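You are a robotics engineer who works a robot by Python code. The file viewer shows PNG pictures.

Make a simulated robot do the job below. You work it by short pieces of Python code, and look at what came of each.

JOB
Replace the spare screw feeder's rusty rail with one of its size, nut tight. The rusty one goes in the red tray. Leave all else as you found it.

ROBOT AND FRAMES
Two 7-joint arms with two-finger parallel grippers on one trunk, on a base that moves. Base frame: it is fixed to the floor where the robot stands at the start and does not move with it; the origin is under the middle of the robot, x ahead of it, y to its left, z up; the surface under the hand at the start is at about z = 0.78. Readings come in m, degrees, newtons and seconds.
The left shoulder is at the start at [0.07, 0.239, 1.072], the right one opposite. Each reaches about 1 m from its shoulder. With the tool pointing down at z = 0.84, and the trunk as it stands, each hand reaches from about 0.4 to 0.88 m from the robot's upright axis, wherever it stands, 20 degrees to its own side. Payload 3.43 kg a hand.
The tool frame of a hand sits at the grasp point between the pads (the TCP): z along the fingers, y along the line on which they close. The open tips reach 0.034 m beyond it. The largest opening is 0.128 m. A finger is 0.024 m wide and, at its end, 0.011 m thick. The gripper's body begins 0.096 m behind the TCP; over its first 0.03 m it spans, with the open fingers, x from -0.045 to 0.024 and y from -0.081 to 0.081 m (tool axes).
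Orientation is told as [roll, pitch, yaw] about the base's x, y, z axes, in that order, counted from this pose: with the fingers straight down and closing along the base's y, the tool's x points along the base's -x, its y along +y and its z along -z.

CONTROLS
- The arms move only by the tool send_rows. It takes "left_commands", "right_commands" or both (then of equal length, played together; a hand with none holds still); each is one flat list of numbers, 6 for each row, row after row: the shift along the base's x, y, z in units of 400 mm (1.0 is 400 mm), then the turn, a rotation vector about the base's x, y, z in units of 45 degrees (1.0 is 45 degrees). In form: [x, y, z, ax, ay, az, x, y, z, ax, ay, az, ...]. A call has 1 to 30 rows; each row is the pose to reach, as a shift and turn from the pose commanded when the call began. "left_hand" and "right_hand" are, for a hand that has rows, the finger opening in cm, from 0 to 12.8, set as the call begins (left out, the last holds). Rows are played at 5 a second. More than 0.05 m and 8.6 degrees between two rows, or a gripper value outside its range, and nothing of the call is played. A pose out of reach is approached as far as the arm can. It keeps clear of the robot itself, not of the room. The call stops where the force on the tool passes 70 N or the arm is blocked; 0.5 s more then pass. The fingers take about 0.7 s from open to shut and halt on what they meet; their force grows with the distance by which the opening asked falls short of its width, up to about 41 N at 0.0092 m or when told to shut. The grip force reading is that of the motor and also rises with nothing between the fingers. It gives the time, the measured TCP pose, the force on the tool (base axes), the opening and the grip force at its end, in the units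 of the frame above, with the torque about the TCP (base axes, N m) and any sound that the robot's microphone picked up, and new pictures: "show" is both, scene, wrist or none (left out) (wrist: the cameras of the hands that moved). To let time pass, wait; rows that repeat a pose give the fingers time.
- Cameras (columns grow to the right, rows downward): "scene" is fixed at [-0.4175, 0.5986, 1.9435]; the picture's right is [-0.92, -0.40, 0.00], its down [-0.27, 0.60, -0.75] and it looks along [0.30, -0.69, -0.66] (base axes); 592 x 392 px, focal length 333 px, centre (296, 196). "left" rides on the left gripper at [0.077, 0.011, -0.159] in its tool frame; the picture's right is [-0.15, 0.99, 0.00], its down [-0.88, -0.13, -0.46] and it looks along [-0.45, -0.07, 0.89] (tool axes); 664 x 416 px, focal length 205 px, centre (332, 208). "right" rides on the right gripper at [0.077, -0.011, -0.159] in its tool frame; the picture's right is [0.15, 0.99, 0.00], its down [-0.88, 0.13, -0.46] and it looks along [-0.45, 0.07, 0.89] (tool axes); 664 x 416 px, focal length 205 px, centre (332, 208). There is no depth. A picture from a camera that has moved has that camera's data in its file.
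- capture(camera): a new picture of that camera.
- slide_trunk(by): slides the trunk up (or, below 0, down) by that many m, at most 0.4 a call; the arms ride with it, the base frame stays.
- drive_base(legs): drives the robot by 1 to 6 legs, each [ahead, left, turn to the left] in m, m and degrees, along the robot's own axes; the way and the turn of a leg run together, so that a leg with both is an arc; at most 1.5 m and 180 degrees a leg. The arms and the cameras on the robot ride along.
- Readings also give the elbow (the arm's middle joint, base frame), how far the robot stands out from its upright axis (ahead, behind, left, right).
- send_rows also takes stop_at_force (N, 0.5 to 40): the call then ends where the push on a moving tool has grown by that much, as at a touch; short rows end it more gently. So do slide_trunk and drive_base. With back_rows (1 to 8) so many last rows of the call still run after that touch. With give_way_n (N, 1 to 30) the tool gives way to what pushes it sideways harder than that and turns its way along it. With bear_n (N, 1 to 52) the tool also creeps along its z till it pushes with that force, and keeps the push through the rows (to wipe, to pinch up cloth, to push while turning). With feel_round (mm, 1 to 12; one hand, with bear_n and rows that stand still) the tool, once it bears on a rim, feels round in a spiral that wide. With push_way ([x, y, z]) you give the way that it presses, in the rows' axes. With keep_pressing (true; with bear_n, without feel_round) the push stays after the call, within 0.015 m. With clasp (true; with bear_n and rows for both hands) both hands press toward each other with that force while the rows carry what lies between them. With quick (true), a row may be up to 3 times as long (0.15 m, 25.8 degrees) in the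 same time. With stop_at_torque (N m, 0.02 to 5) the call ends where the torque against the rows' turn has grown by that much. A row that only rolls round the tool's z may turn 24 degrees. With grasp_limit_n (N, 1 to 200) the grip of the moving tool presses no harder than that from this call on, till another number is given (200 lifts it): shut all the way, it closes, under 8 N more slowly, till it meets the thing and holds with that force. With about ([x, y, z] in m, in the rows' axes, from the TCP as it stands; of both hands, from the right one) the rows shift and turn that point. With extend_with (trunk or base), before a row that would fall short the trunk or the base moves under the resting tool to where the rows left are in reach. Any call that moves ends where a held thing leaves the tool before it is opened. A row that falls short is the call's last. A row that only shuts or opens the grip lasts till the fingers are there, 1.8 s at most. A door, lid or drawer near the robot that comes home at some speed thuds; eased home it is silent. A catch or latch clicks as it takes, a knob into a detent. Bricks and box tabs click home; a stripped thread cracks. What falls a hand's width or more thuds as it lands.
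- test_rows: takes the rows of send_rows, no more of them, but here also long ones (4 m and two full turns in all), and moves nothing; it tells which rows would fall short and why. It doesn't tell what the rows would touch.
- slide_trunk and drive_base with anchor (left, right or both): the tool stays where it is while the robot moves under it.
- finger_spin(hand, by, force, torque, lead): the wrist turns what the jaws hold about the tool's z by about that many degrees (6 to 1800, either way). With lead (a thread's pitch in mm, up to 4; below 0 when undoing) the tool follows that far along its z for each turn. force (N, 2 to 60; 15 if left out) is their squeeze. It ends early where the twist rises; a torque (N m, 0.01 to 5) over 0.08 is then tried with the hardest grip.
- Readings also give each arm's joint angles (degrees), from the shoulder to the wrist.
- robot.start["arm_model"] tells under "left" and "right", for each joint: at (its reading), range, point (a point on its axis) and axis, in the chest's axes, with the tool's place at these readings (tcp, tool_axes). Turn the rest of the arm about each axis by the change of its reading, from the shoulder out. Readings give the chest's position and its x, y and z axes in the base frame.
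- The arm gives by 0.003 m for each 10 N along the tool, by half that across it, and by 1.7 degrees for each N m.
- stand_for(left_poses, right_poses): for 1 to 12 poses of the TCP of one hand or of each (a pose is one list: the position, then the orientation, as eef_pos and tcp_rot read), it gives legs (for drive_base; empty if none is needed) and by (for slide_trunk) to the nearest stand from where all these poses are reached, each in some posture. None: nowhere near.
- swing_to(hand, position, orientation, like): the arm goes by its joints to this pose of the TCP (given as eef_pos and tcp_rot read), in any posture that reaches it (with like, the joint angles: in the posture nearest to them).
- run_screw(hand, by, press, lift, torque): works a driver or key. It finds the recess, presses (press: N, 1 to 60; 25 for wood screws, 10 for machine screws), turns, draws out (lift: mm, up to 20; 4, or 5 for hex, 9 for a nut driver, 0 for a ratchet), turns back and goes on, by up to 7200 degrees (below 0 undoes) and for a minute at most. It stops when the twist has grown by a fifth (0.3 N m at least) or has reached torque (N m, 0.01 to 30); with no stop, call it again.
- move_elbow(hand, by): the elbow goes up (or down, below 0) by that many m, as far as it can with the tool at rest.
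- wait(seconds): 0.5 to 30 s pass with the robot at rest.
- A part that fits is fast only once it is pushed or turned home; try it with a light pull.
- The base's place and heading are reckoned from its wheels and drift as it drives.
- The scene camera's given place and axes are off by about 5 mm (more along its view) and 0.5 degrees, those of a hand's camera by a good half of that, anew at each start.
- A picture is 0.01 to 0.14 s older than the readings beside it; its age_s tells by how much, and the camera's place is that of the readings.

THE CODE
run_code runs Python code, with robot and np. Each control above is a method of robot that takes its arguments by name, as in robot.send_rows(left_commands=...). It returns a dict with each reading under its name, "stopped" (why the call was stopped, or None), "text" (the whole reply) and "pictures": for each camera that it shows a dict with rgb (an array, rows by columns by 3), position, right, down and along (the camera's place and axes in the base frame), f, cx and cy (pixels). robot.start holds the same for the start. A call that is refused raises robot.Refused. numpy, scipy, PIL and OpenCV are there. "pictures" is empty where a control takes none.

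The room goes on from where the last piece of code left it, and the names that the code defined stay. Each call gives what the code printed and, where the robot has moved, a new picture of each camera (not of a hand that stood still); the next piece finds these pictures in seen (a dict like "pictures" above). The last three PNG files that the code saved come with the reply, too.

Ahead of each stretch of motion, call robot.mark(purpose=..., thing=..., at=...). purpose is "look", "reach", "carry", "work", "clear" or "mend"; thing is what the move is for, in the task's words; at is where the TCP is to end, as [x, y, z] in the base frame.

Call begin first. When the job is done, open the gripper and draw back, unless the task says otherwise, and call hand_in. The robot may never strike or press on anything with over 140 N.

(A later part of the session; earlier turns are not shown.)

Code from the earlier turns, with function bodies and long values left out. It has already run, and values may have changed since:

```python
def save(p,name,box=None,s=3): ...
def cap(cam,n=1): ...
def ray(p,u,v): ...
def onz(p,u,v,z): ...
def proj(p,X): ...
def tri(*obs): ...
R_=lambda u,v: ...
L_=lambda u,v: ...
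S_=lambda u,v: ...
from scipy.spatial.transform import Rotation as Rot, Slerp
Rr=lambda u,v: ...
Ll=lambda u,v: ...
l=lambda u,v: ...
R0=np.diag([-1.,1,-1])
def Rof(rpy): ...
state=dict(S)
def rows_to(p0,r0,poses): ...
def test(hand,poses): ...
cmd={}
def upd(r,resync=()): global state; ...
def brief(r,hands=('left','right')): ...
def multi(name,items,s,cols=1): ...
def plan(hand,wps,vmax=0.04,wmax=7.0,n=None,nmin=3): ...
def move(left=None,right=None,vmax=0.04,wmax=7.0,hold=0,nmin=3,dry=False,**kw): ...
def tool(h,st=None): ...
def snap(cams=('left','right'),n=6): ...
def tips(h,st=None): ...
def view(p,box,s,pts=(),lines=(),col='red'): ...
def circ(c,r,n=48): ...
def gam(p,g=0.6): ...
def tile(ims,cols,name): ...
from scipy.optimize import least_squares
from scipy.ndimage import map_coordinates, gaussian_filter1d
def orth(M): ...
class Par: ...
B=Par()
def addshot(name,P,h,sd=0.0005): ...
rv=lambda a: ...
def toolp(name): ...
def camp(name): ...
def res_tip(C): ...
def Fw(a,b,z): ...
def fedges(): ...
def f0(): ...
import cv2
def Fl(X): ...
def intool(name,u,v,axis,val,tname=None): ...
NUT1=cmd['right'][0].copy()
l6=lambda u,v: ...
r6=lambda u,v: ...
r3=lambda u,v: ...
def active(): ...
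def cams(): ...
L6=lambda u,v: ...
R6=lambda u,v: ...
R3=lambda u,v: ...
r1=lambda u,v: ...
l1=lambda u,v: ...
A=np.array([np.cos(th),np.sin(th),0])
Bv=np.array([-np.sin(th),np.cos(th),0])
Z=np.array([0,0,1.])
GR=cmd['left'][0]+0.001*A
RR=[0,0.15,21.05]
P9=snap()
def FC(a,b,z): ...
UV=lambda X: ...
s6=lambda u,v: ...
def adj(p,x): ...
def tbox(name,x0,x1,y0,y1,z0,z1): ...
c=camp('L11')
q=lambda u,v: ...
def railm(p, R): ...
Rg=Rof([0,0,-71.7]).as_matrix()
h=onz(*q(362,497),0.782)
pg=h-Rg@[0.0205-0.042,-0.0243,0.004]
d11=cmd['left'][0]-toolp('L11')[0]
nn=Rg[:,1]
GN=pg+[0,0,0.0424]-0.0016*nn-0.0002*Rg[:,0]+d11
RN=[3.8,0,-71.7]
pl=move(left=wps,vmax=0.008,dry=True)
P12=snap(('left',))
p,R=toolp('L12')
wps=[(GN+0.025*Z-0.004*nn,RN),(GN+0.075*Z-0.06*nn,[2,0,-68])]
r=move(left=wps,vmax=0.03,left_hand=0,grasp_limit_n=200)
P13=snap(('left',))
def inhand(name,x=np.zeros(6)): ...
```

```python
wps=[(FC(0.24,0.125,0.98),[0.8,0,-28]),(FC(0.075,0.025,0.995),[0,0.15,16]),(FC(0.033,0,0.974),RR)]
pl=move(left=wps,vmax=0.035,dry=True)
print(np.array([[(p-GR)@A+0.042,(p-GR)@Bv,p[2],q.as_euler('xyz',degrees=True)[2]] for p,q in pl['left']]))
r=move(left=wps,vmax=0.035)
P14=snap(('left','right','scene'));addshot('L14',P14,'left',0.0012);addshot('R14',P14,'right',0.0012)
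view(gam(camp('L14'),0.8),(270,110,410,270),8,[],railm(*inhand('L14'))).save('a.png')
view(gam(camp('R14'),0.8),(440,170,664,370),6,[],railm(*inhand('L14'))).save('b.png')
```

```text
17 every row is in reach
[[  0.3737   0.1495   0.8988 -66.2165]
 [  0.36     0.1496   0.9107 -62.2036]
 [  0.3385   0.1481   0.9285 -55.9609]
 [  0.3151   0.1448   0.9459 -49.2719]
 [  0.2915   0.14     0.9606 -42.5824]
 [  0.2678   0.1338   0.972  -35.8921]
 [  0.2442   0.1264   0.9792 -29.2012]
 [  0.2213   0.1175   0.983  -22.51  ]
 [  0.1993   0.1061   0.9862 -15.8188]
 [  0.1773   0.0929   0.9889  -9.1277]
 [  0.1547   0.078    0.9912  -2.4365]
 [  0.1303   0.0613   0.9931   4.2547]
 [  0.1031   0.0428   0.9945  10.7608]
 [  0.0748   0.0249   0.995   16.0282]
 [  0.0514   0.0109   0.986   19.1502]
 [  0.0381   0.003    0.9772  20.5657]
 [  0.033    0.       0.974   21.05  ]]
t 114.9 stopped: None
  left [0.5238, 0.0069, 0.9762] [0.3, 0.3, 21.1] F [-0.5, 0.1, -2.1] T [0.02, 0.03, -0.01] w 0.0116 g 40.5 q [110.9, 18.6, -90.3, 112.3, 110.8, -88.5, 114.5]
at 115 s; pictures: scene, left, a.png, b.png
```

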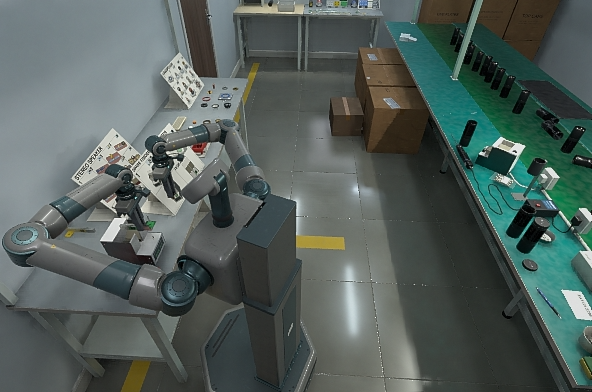

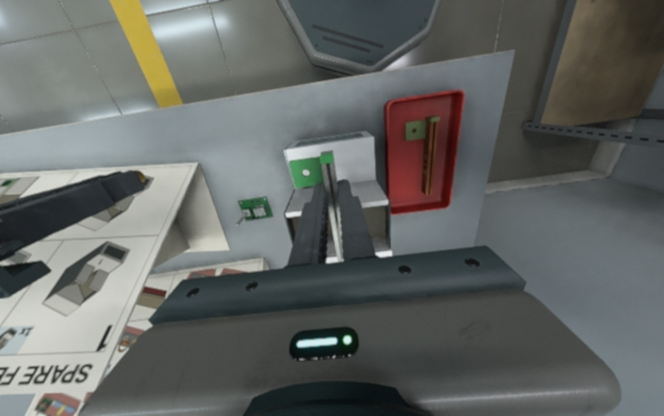

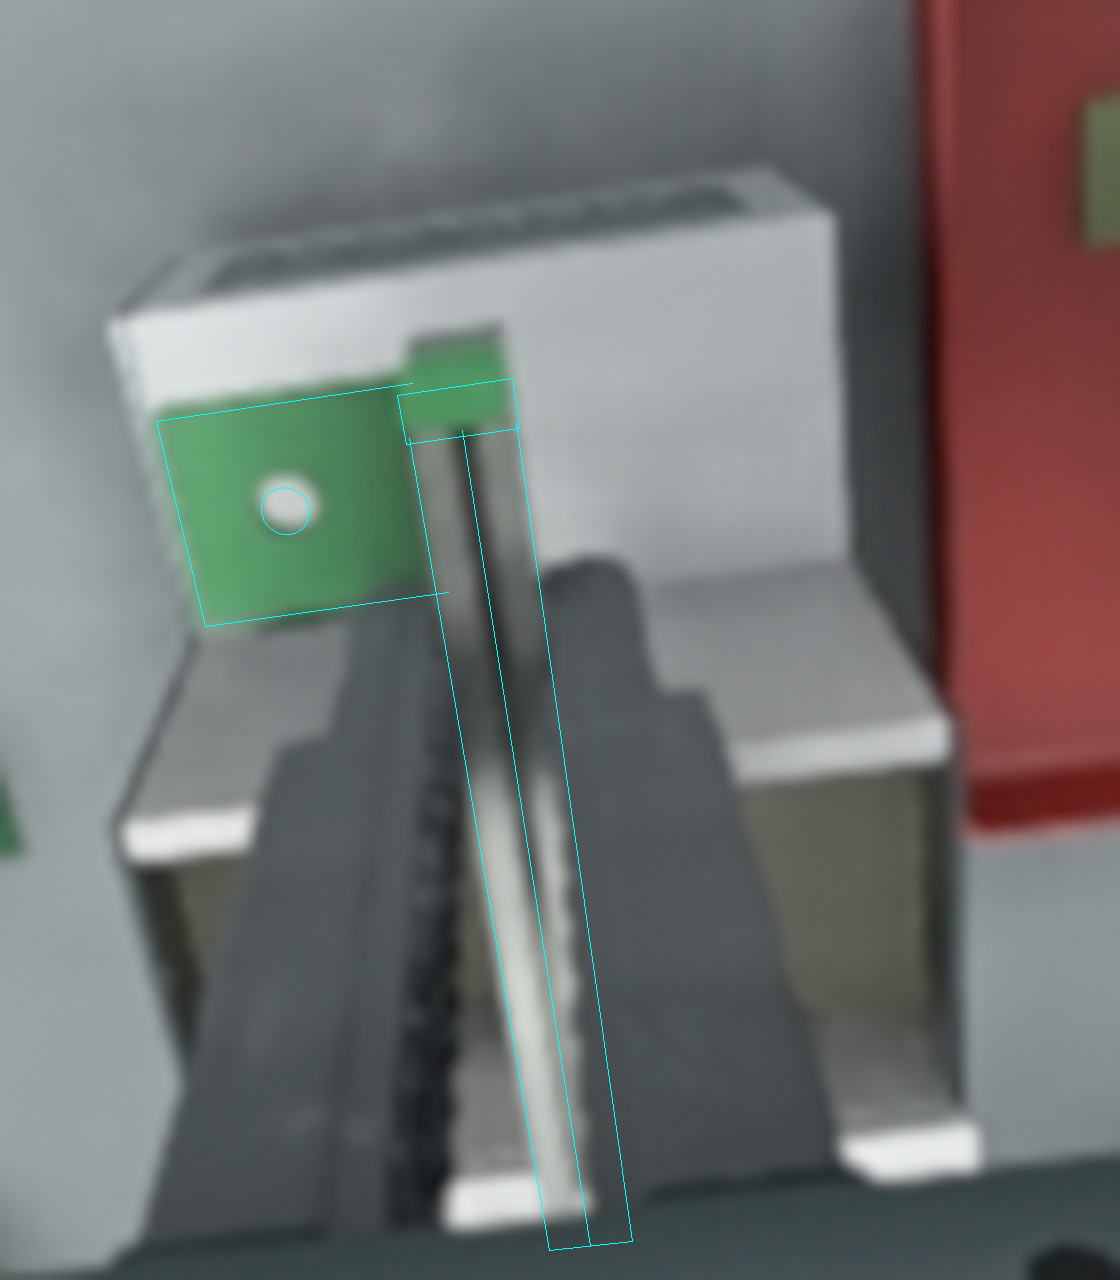

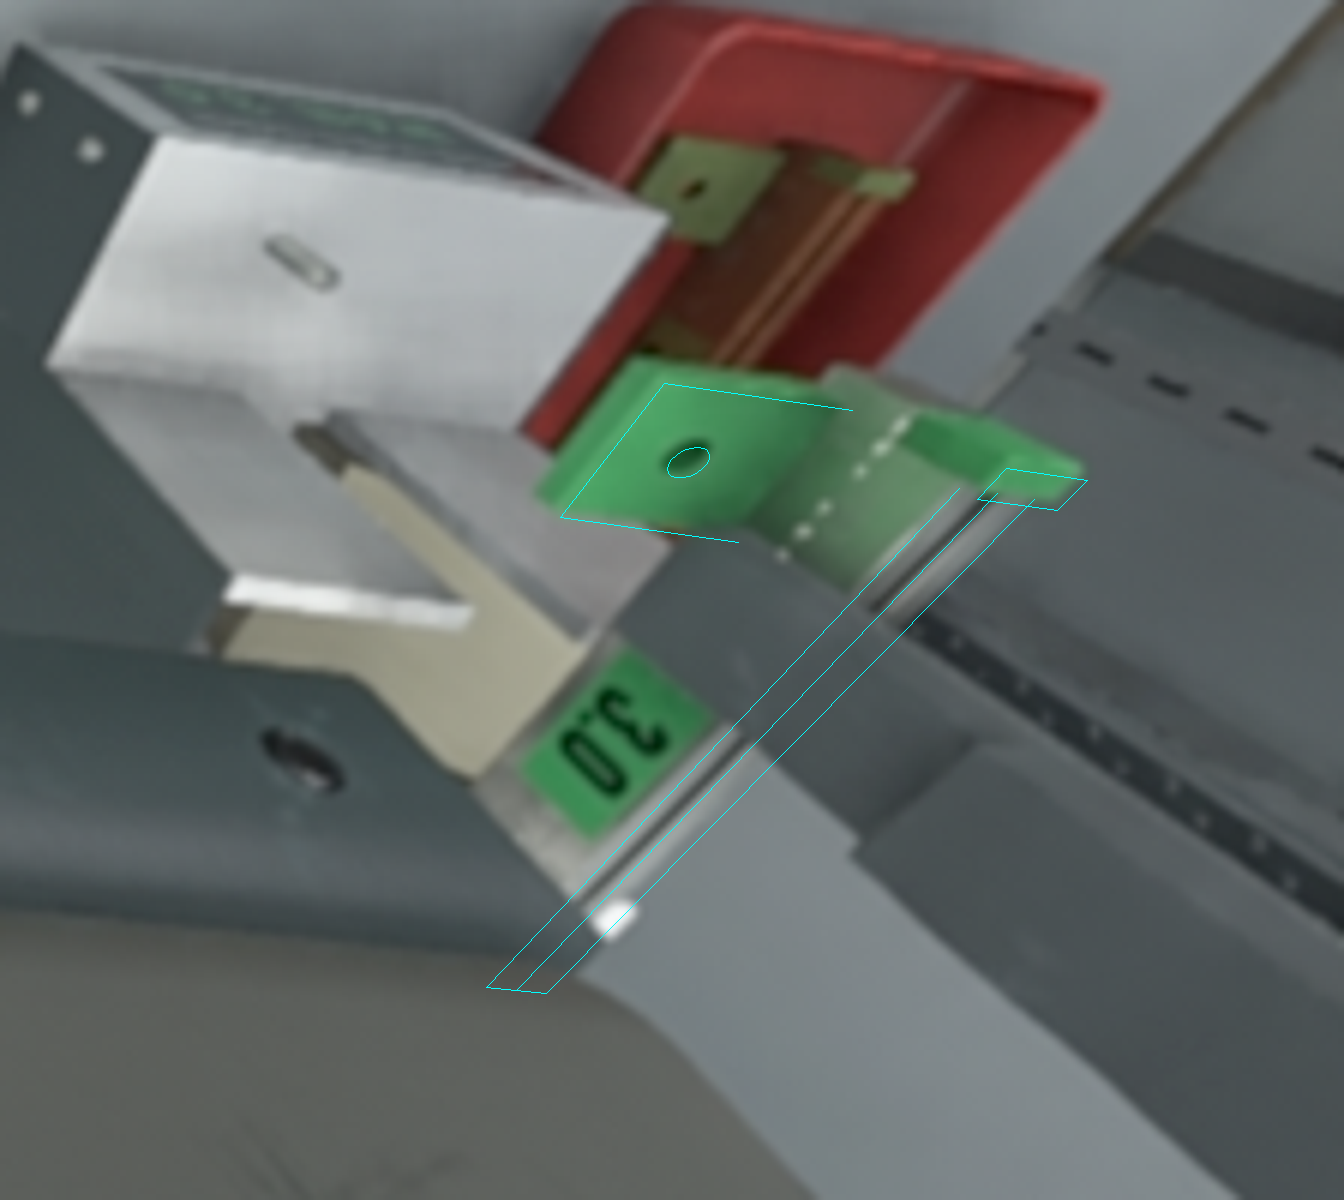

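```python
RR2=[-0.1,0.05,21.05]
r=move(left=[(FC(0.036,0,0.942),RR2),(FC(0.0428,0,0.9126),RR2)],vmax=0.012,stop_at_force=5)
P15=snap();addshot('L15',P15,'left',0.0012);addshot('R15',P15,'right',0.0012)
tile([view(gam(camp(n),0.8),(280,140,360,220),10,[],[]) for n in('L9','L15')]+[view(gam(camp(n),0.8),(470,190,550,260),10,[],[]) for n in('R9','R15')],2,'a.png')
def shift(a,b,boxes,ch=None):
    ga=cv2.GaussianBlur(a['rgb'].astype(np.float32).mean(2),(0,0),0.8);gb=cv2.GaussianBlur(b['rgb'].astype(np.float32).mean(2),(0,0),0.8)
    out=[]
    for x0,y0,x1,y1 in boxes:
        yy,xx=np.mgrid[y0:y1,x0:x1];t=ga[y0:y1,x0:x1].ravel();t=(t-t.mean())/t.std()
        def f(d):
            s=map_coordinates(gb.astype(float),[yy+d[1],xx+d[0]],order=1).ravel();return (s-s.mean())/s.std()-t
        o=least_squares(f,[0.11,0.13],diff_step=1e-3);out.append(o.x.round(2))
    return out
print('left feeder shift',shift(P9['left'],P15['left'],[(264,142,284,158),(374,126,394,146),(263,228,285,250),(392,214,410,232)]))
print('right feeder shift',shift(P9['right'],P15['right'],[(448,186,474,202),(440,222,460,240),(474,260,492,274)]))
```

```text
t 118.8 stopped: None
  left [0.5333, 0.0117, 0.914] [-0.1, 0.0, 21.1] F [-0.7, -0.1, -1.7] T [0.01, 0.03, 0.0] w 0.0116 g 40.4 q [106.2, 19.1, -94.8, 114.5, 104.0, -84.3, 115.1]
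left feeder shift [array([-0.08, -1.09]), array([-0.06, -0.82]), array([-0.57, -0.83]), array([-0.34, -0.58])]
right feeder shift [array([0.02, 0.03]), array([ 0.06, -0.01]), array([0.08, 0.08])]
at 119 s; pictures: scene, left, a.png
```

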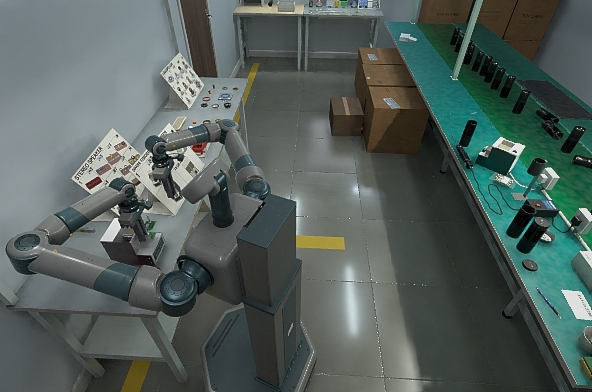

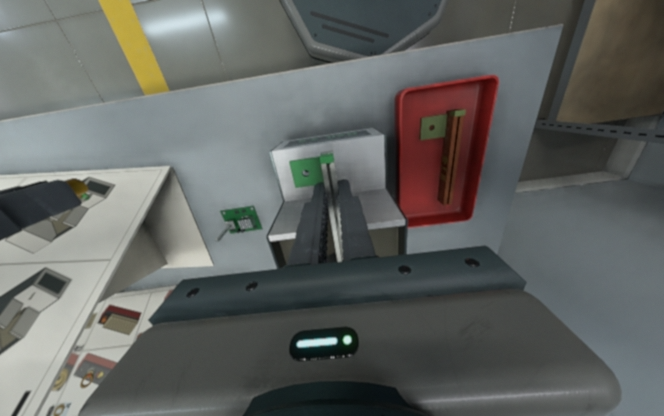

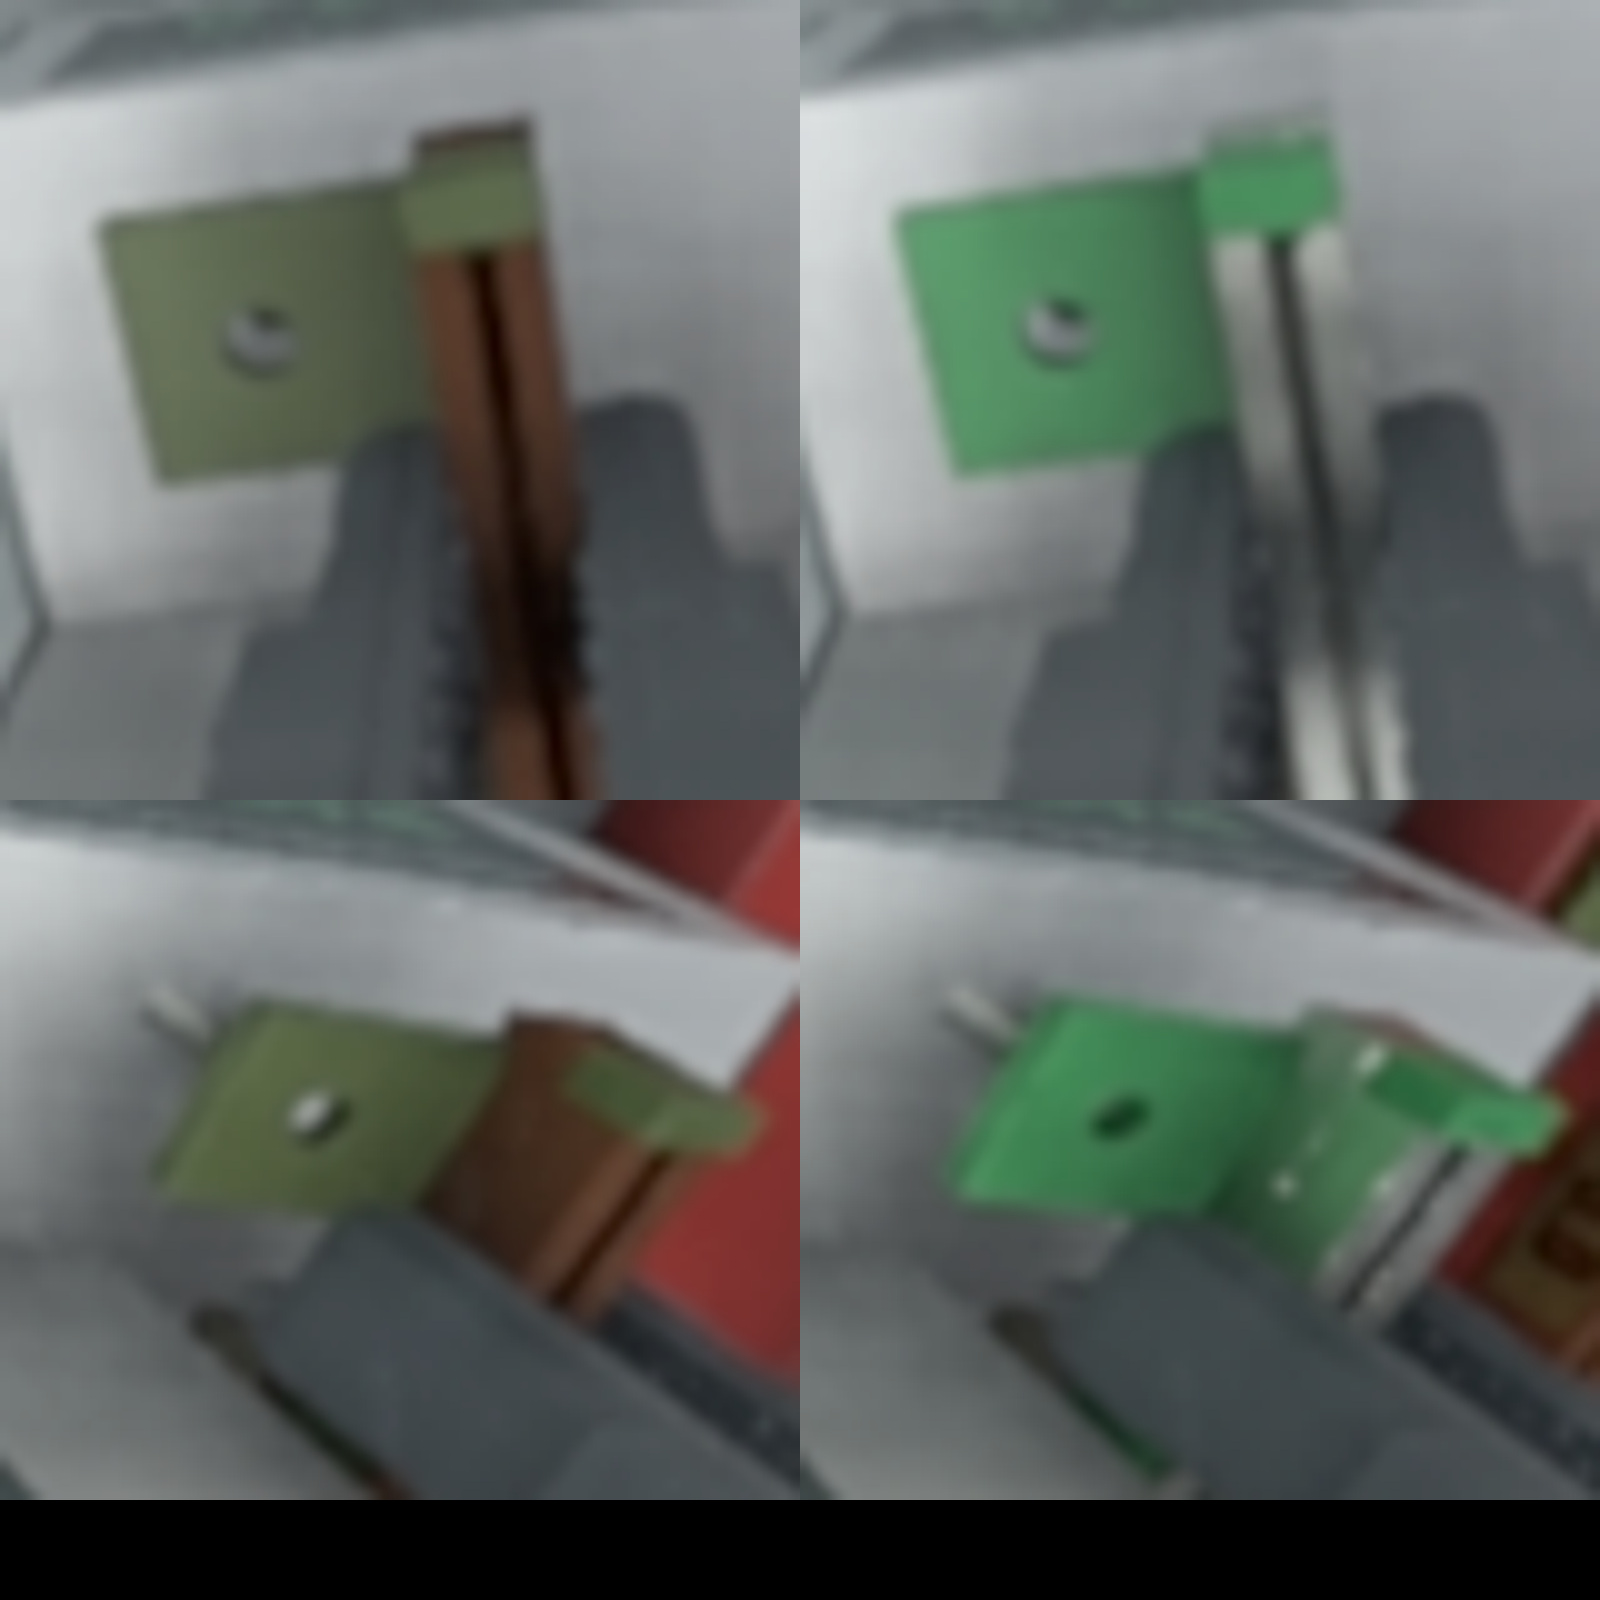

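```python
r=move(left=[(FC(0.0430,0,0.8835),RR2)],vmax=0.003,stop_at_force=5)
P16=snap();addshot('L16',P16,'left',0.0012);addshot('R16',P16,'right',0.0012)
tile([view(gam(camp(n),0.8),(280,140,360,220),10,[],[]) for n in('L8','L16')]+[view(gam(camp(n),0.8),(460,185,540,255),10,[],[]) for n in('R8','R16')],2,'a.png')
```

```text
t 122.0 stopped: stopped in row 13 (left hand): the force on the tool changed by as much as was asked; the commanded pose now lies on the row's line, as far along as the tool got
  left [0.5329, 0.0102, 0.8902] [0.1, -0.3, 21.1] F [-2.1, -0.3, 0.5] T [0.01, -0.01, 0.02] w 0.0116 g 40.8 q [104.1, 18.8, -96.3, 115.0, 101.0, -83.1, 116.0]
at 122 s; pictures: scene, left, a.png
```

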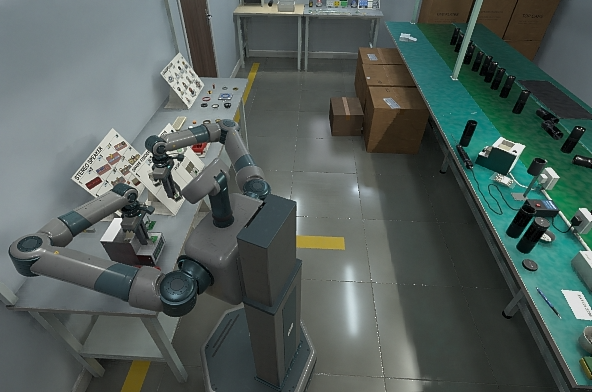

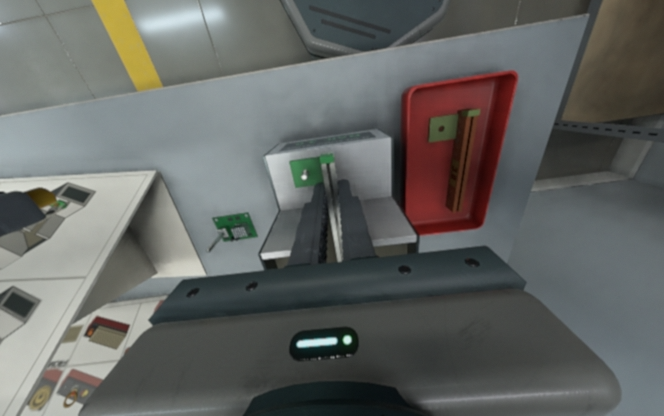

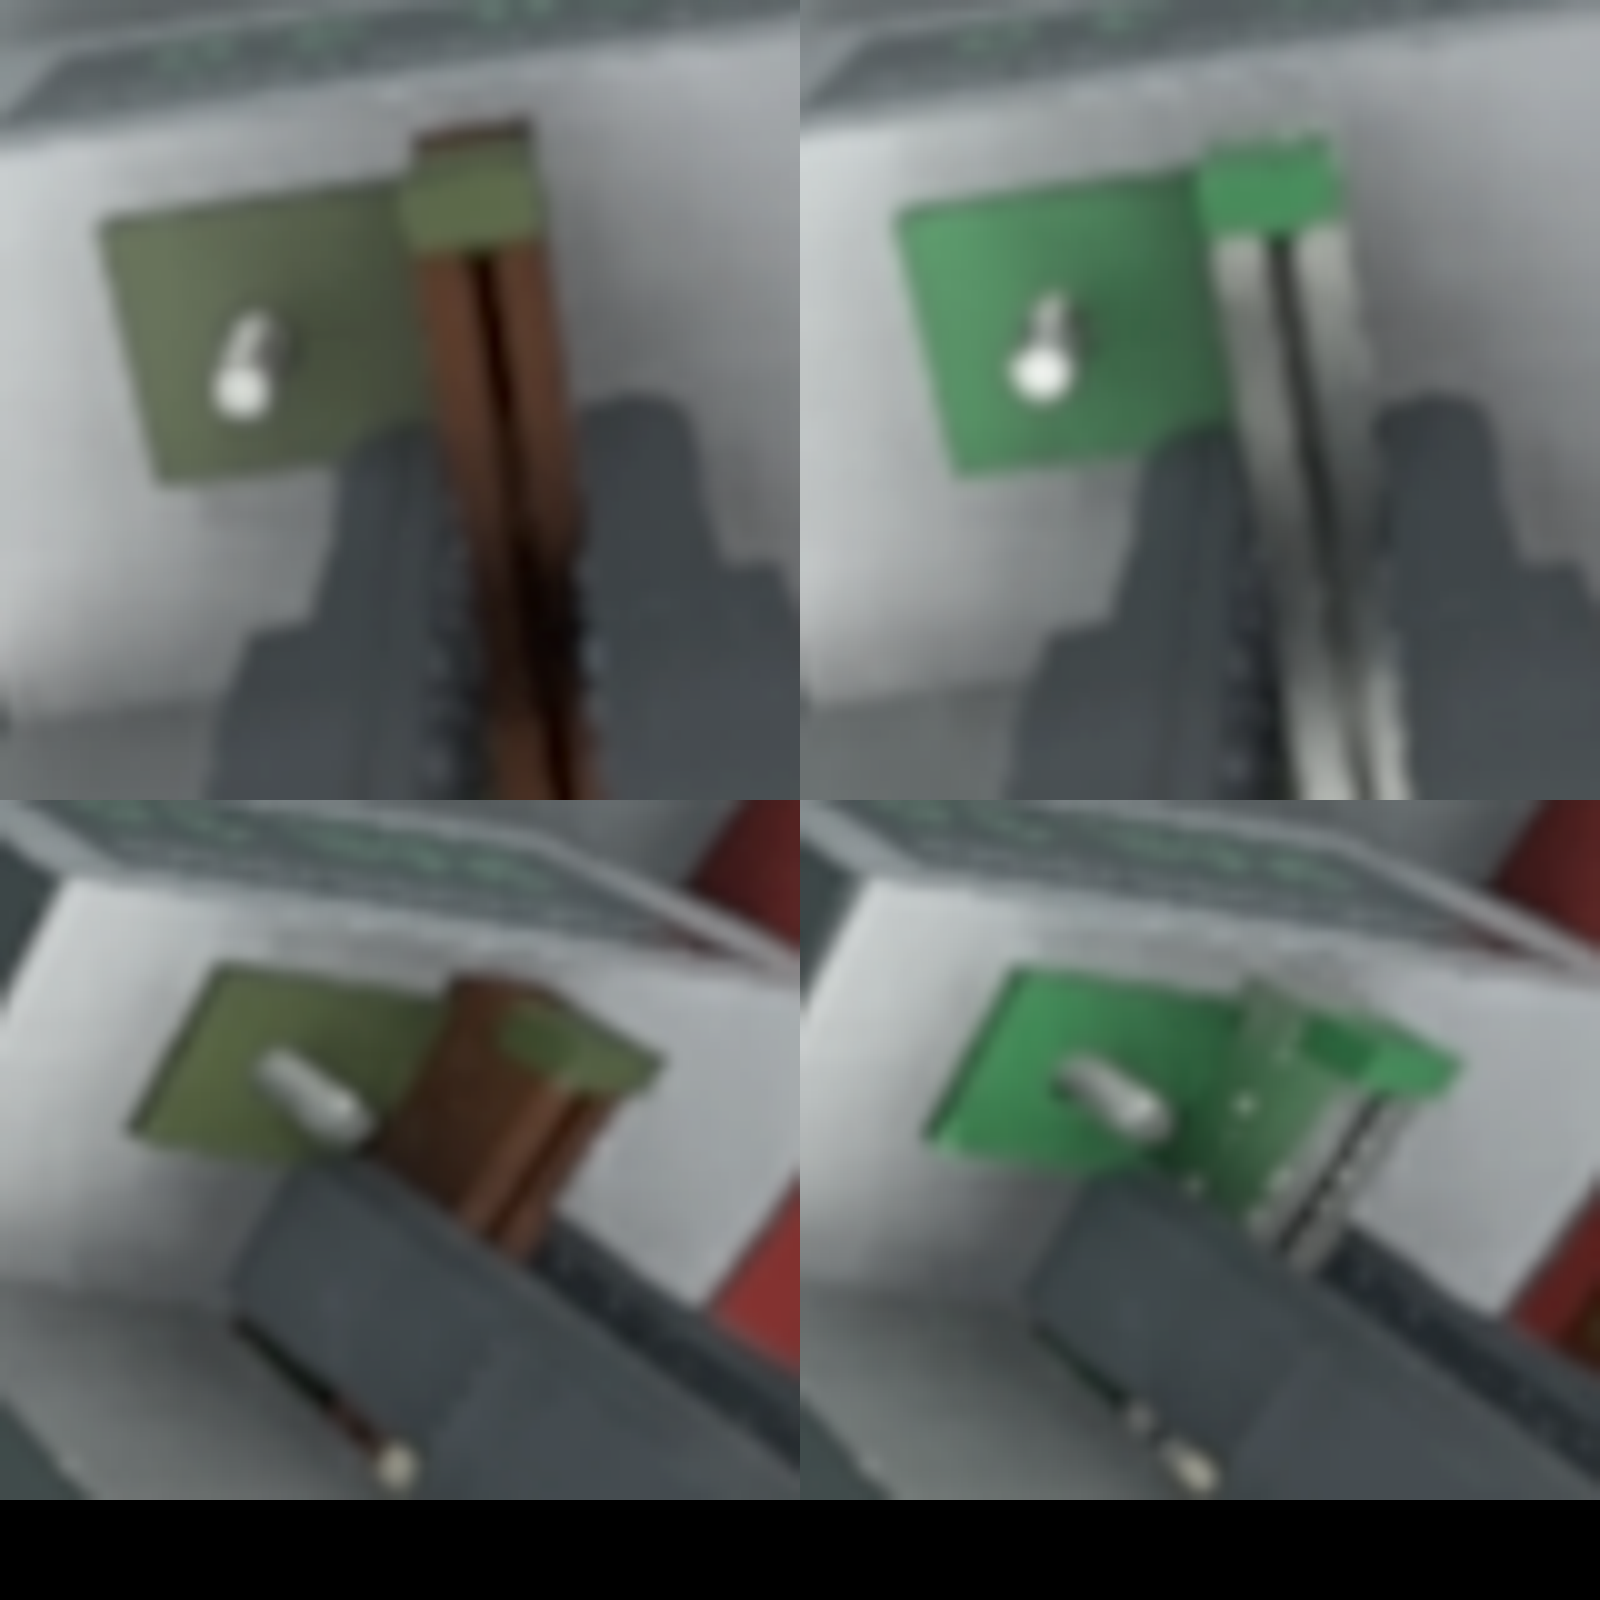

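```python
cmd['left']=(FC(0.043,0,0.8878),Rof(RR2))
LW=FC(0.0,0.215,0.88)
robot.mark(purpose='clear',thing='new green rail',at=[float(x) for x in LW])
r=upd(robot.send_rows(left_commands=[0]*6,left_hand=2.6)); brief(r,('left',))
r=move(left=[(FC(0.041,0,0.915),RR2),(FC(0.033,0.02,0.94),RR2),(FC(0.015,0.13,0.93),RR2),(LW,RR2)],vmax=0.03)
robot.mark(purpose='carry',thing="screw feeder's nut",at=[float(x) for x in NUT1])
r=move(right=[(Fw(0.010,-0.07,0.952),[0,0,60]),(NUT1+[0,0,0.014],[0,0,71])],vmax=0.03)
P17=snap(('left','right'));addshot('L17',P17,'left',0.0012);addshot('R17',P17,'right',0.0012)
view(gam(camp('L17'),0.8),(60,190,260,340),7).save('a.png')
tile([view(gam(camp(n),0.8),(260,120,390,270),6,[],[]) for n in('R5','R17')],2,'b.png')
```

```text
t 122.5 stopped: None
  left [0.5331, 0.0101, 0.8903] [0.2, 0.2, 21.1] F [0.5, 0.2, -1.2] T [0.01, -0.01, 0.02] w 0.0265 g 0.2 q [104.0, 18.9, -96.2, 114.8, 101.4, -83.1, 115.6]
   left_mean force [-0.75, -0.59, 0.3]
   right_mean force [0.22, 0.05, -0.37]
t 125.9 stopped: None
  left [0.4221, 0.1895, 0.889] [0.0, 0.1, 21.1] F [-0.2, -0.1, -0.6] T [-0.01, -0.01, 0.01] w 0.0265 g 0.0 q [105.8, 46.2, -95.0, 144.4, 101.4, -84.9, 118.3]
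t 129.1 stopped: None
  right [0.5193, -0.0199, 0.9347] [-0.8, -0.6, 71.6] F [-0.6, 0.0, -0.9] T [0.0, 0.0, 0.02] w 0.0244 g 40.1 q [97.6, 20.0, -80.9, 117.1, -79.3, 96.9, -153.2]
at 129 s; pictures: scene, right, left, a.png, b.png
```

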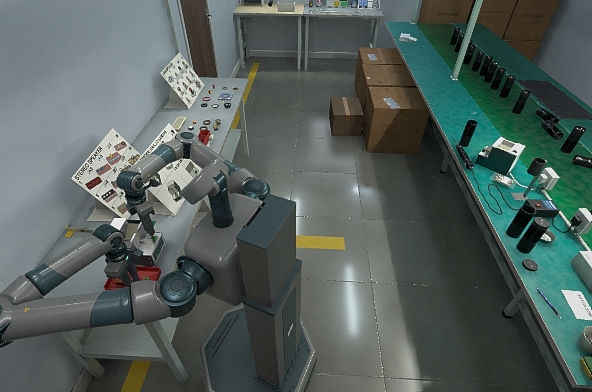

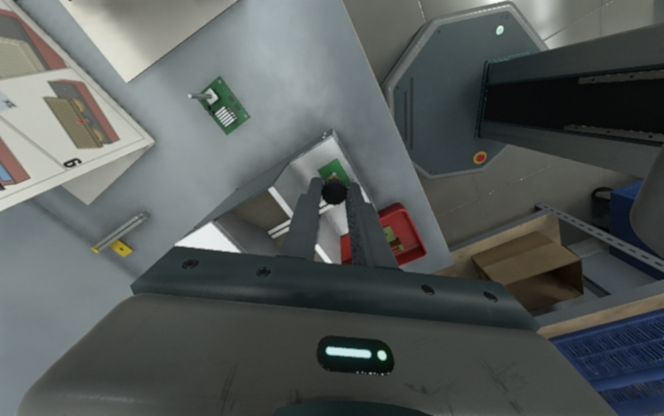

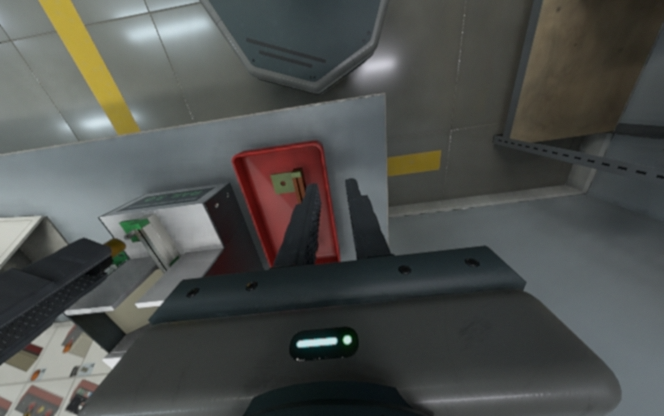

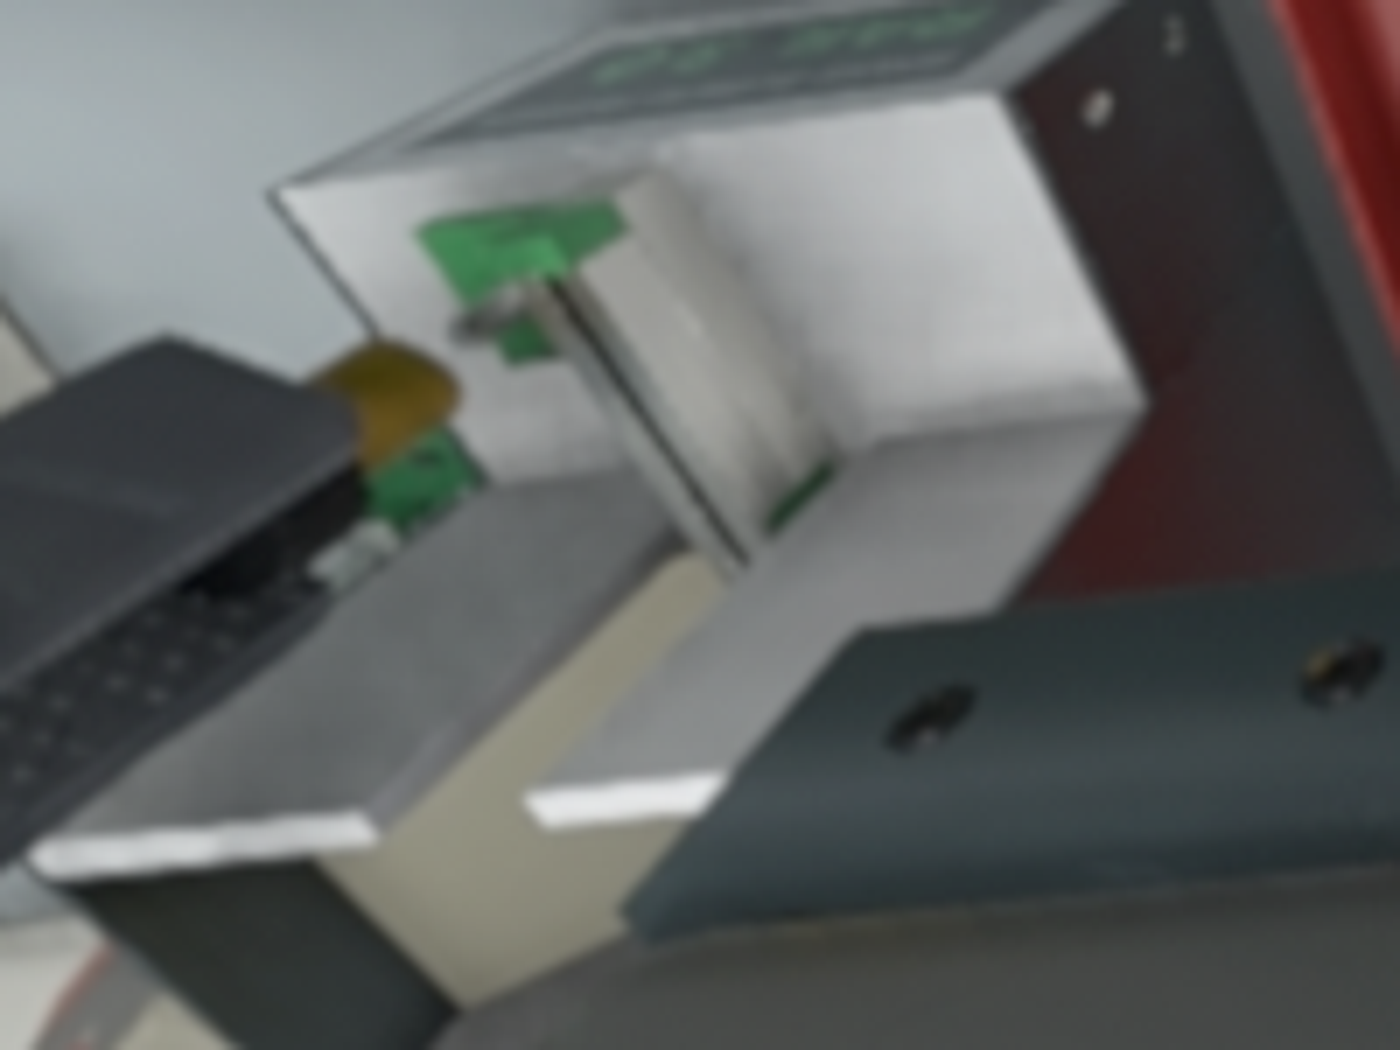

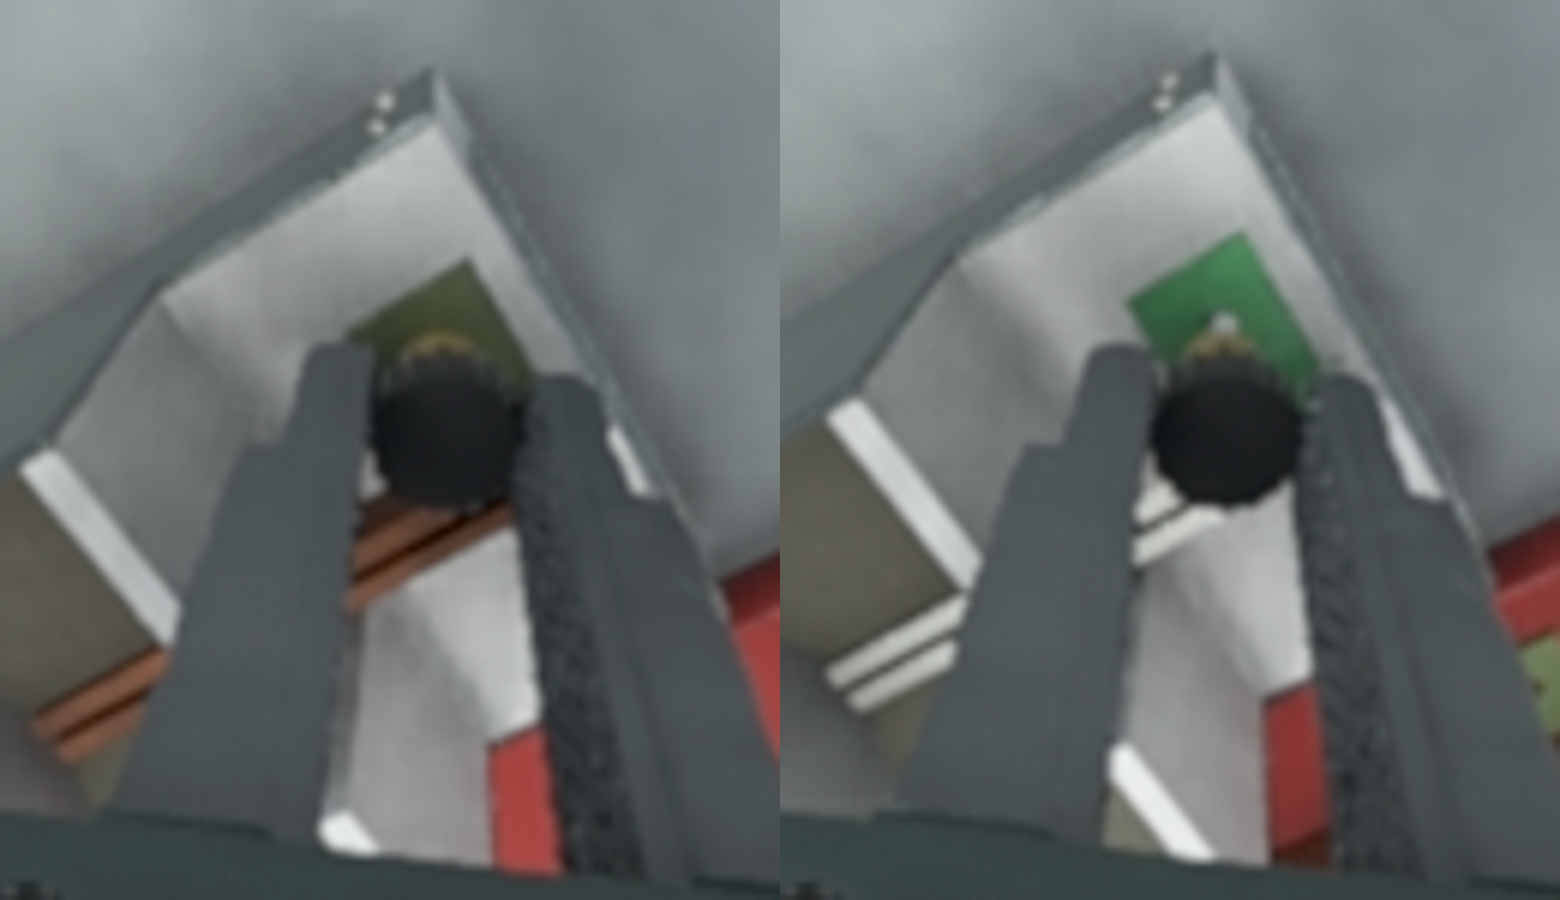

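```python
E=fedges()
def pnp(name,obs):
    B.sd['N'+name][:]=[.003]*3+[.1]*3
    f=lambda:np.concatenate([(proj(camp(name),X)-uv)/0.4 for X,uv in obs])
    B.solve(f,['N'+name]);p,R=toolp(name);print(name,f().round(1),'N',B.v['N'+name],'tool',Fl(p),Rot.from_matrix(R@R0).as_euler('xyz',degrees=True),'nut bottom',Fl(p+R@[0,0,0.058]))
q=lambda u,v:(260+u/6,120+v/6)
pnp('R5',[(E['deckfront'][0],q(436,122)),(E['wd-'][1],q(163,295)),(E['wf-'][1],q(52,446)),(E['wb-'][1],q(18,466)),(E['wd+'][1],q(488,745)),(E['wf+'][0],q(345,811))])
q=lambda u,v:(260+(u-780)/6,120+v/6)
pnp('R17',[(E['deckfront'][0],q(1215,103)),(E['wd-'][1],q(957,263)),(E['wf-'][1],q(856,396)),(E['wb-'][1],q(825,414)),(E['wd+'][1],q(1262,702)),(E['wf+'][0],q(1124,740))])
q=lambda u,v:(60+u/7,190+v/7)
pnp('L17',[(E['deckfront'][0],q(273,192)),(E['deckfront'][1],q(997,90)),(E['wd+'][1],q(1146,403)),(E['wf-'][1],q(24,850)),(E['wb-'][1],q(52,882)),(E['wf-'][0],q(362,807)),(E['wb-'][0],q(385,843)),(E['wf+'][0],q(522,792)),(E['wb+'][0],q(546,831))])
c=camp('L17');ST=Fw(0.0206,-0.0242,0.867)
p,R=toolp('R17');nb=p+R@[0,0,0.058]
c2=camp('R17')
tile([view(gam(c,0.7),(95,215,155,275),13,[ST,nb],[circ(ST,0.0025),circ(nb,0.007),[ST-0.02*Z,ST+0.03*Z]]),view(gam(c2,0.7),(305,150,365,210),13,[ST,nb],[circ(ST-0.016*Z,0.003),circ(nb,0.007),circ(nb+0.033*Z,0.012)])],2,'a.png')
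```

```text
R5 [ 0.  -0.4 -0.9 -0.   0.2 -0.1  0.2  0.3 -0.6  0.7  0.6 -0.2] N [-0.     -0.0004  0.0017 -0.0026 -0.0327 -0.0017] tool [ 0.0209 -0.0242  0.92  ] [-0.2349 -0.1203 71.2697] nut bottom [ 0.0212 -0.0242  0.862 ]
R17 [ 0.3 -0.8 -0.6  0.4  0.3 -0.2  0.1  0.3 -0.8 -1.2  0.4  0.8] N [-0.0003 -0.0013  0.002  -0.0376 -0.0249  0.0026] tool [ 0.0201 -0.0231  0.9365] [-0.7128 -0.676  71.6189] nut bottom [ 0.0211 -0.0231  0.8785]
L17 [ 0.2 -0.6 -0.1  1.1 -0.2  0.4 -1.4 -0.6  0.1 -1.8 -1.7  2.3  0.   0.   1.1  1.4  1.7 -1.7] N [-0.     -0.001   0.0003  0.0186 -0.004  -0.0828] tool [0.0033 0.205  0.8893] [-0.0247 -0.0698 21.0461] nut bottom [0.0034 0.2049 0.8313]
at 129 s; pictures: a.png
```

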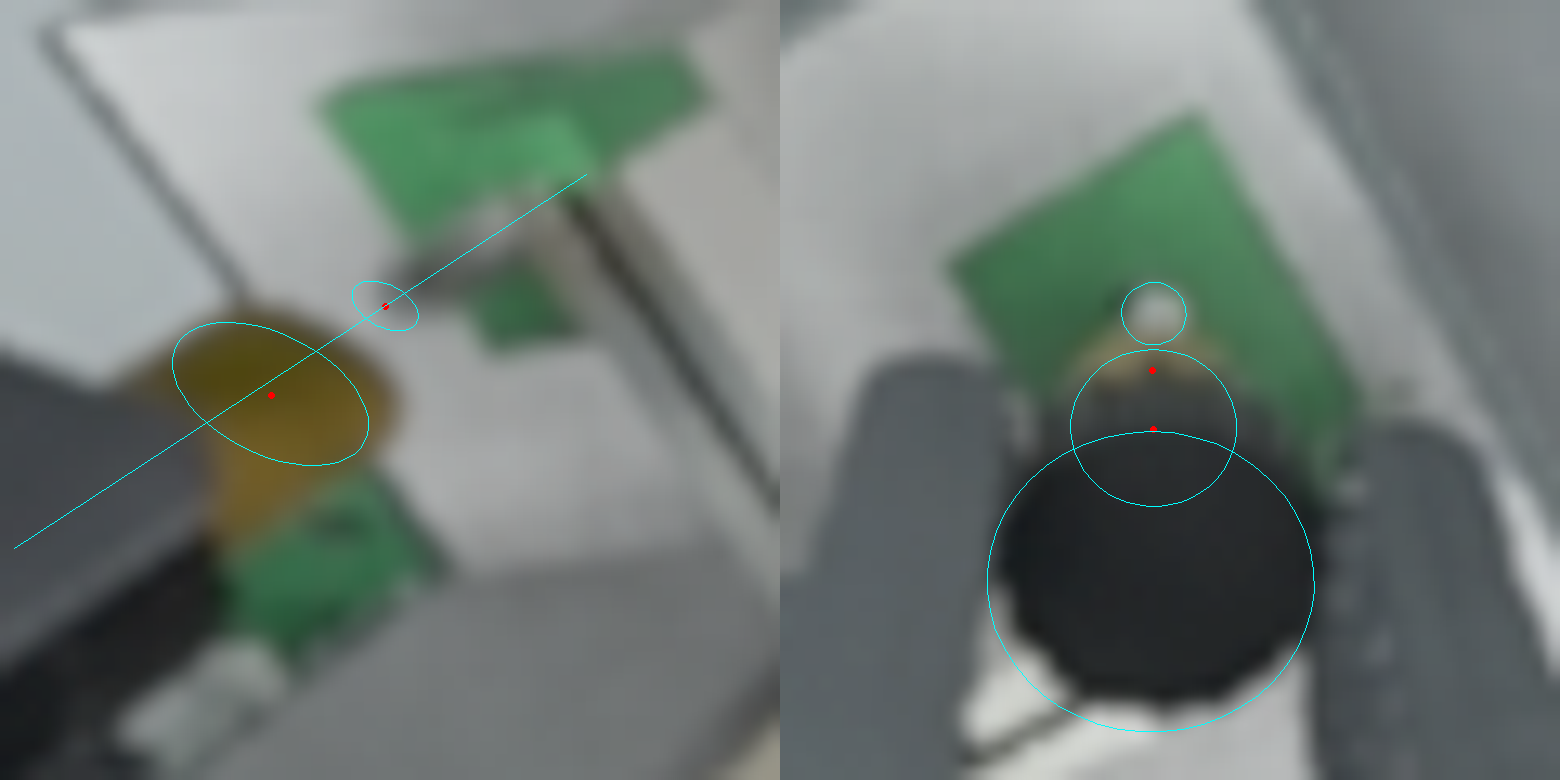

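```python
cmd['right']=(np.array([0.5193,-0.0199,0.9347]),Rof([-0.75,-0.62,71.6]))
NB=cmd['right'][0]+0.0008*A-0.0011*Bv
RNUT=[-0.1,0,71.2]
r=move(right=[([NB[0],NB[1],0.9295],RNUT),([NB[0],NB[1],0.9105],RNUT)],vmax=0.0022,stop_at_force=4)
print(r['text'])
P18=snap(('left','right'));addshot('L18',P18,'left',0.0012);addshot('R18',P18,'right',0.0012)
view(gam(camp('L18'),0.8),(60,190,260,340),7).save('a.png')
tile([view(gam(camp(n),0.8),(260,120,390,270),6,[],[]) for n in('R5','R18')],2,'b.png')
```

```text
t 132.3 stopped: stopped in row 14 (right hand): the force on the tool changed by as much as was asked; the commanded pose now lies on the row's line, as far along as the tool got
  right [0.521, -0.0215, 0.9145] [0.2, 0.0, 71.2] F [-2.0, 1.8, 0.2] T [0.16, 0.07, -0.03] w 0.0244 g 40.2 q [95.6, 20.2, -82.0, 117.2, -80.8, 96.3, -153.3]
time_s: 132.3
left_eef_pos: [0.4224, 0.1895, 0.8888]
left_tcp_rot: [-0.1, 0.1, 21.1]
left_ft_force: [-0.2, 0.6, 0.5]
left_ft_torque: [0.01, -0.02, -0.01]
left_width: 0.0265
left_grasp_force: 0.1
left_joint angles: [105.8, 46.1, -95.0, 144.3, 101.5, -84.9, 118.4]
left_elbow: [0.4276, 0.5255, 1.1507]
right_eef_pos: [0.521, -0.0215, 0.9145]
right_tcp_rot: [0.2, 0.0, 71.2]
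right_ft_force: [-2.0, 1.8, 0.2]
right_ft_torque: [0.16, 0.07, -0.03]
right_width: 0.0244
right_grasp_force: 40.2
right_joint angles: [95.6, 20.2, -82.0, 117.2, -80.8, 96.3, -153.3]
right_elbow: [0.5299, -0.3561, 1.1102]
right joints allow a turn about the tool's z of: [360.0, -20.0]
trunk travel left (down, up): [-0.545, 0.395]
robot x, y, heading: [0.0493, 0.0012, -0.1]
stands out: [0.558, 0.299, 0.598, 0.421]
chest position: [0.0533, 0.001, 1.0653]
chest axes: [[1.0, 0.0, -0.0037], [0.0, 1.0, -0.001], [0.0037, 0.001, 1.0]]
stopped in row 14 (right hand): the force on the tool changed by as much as was asked; the commanded pose now lies on the row's line, as far along as the tool got
at 132 s; pictures: scene, right, a.png, b.png
```

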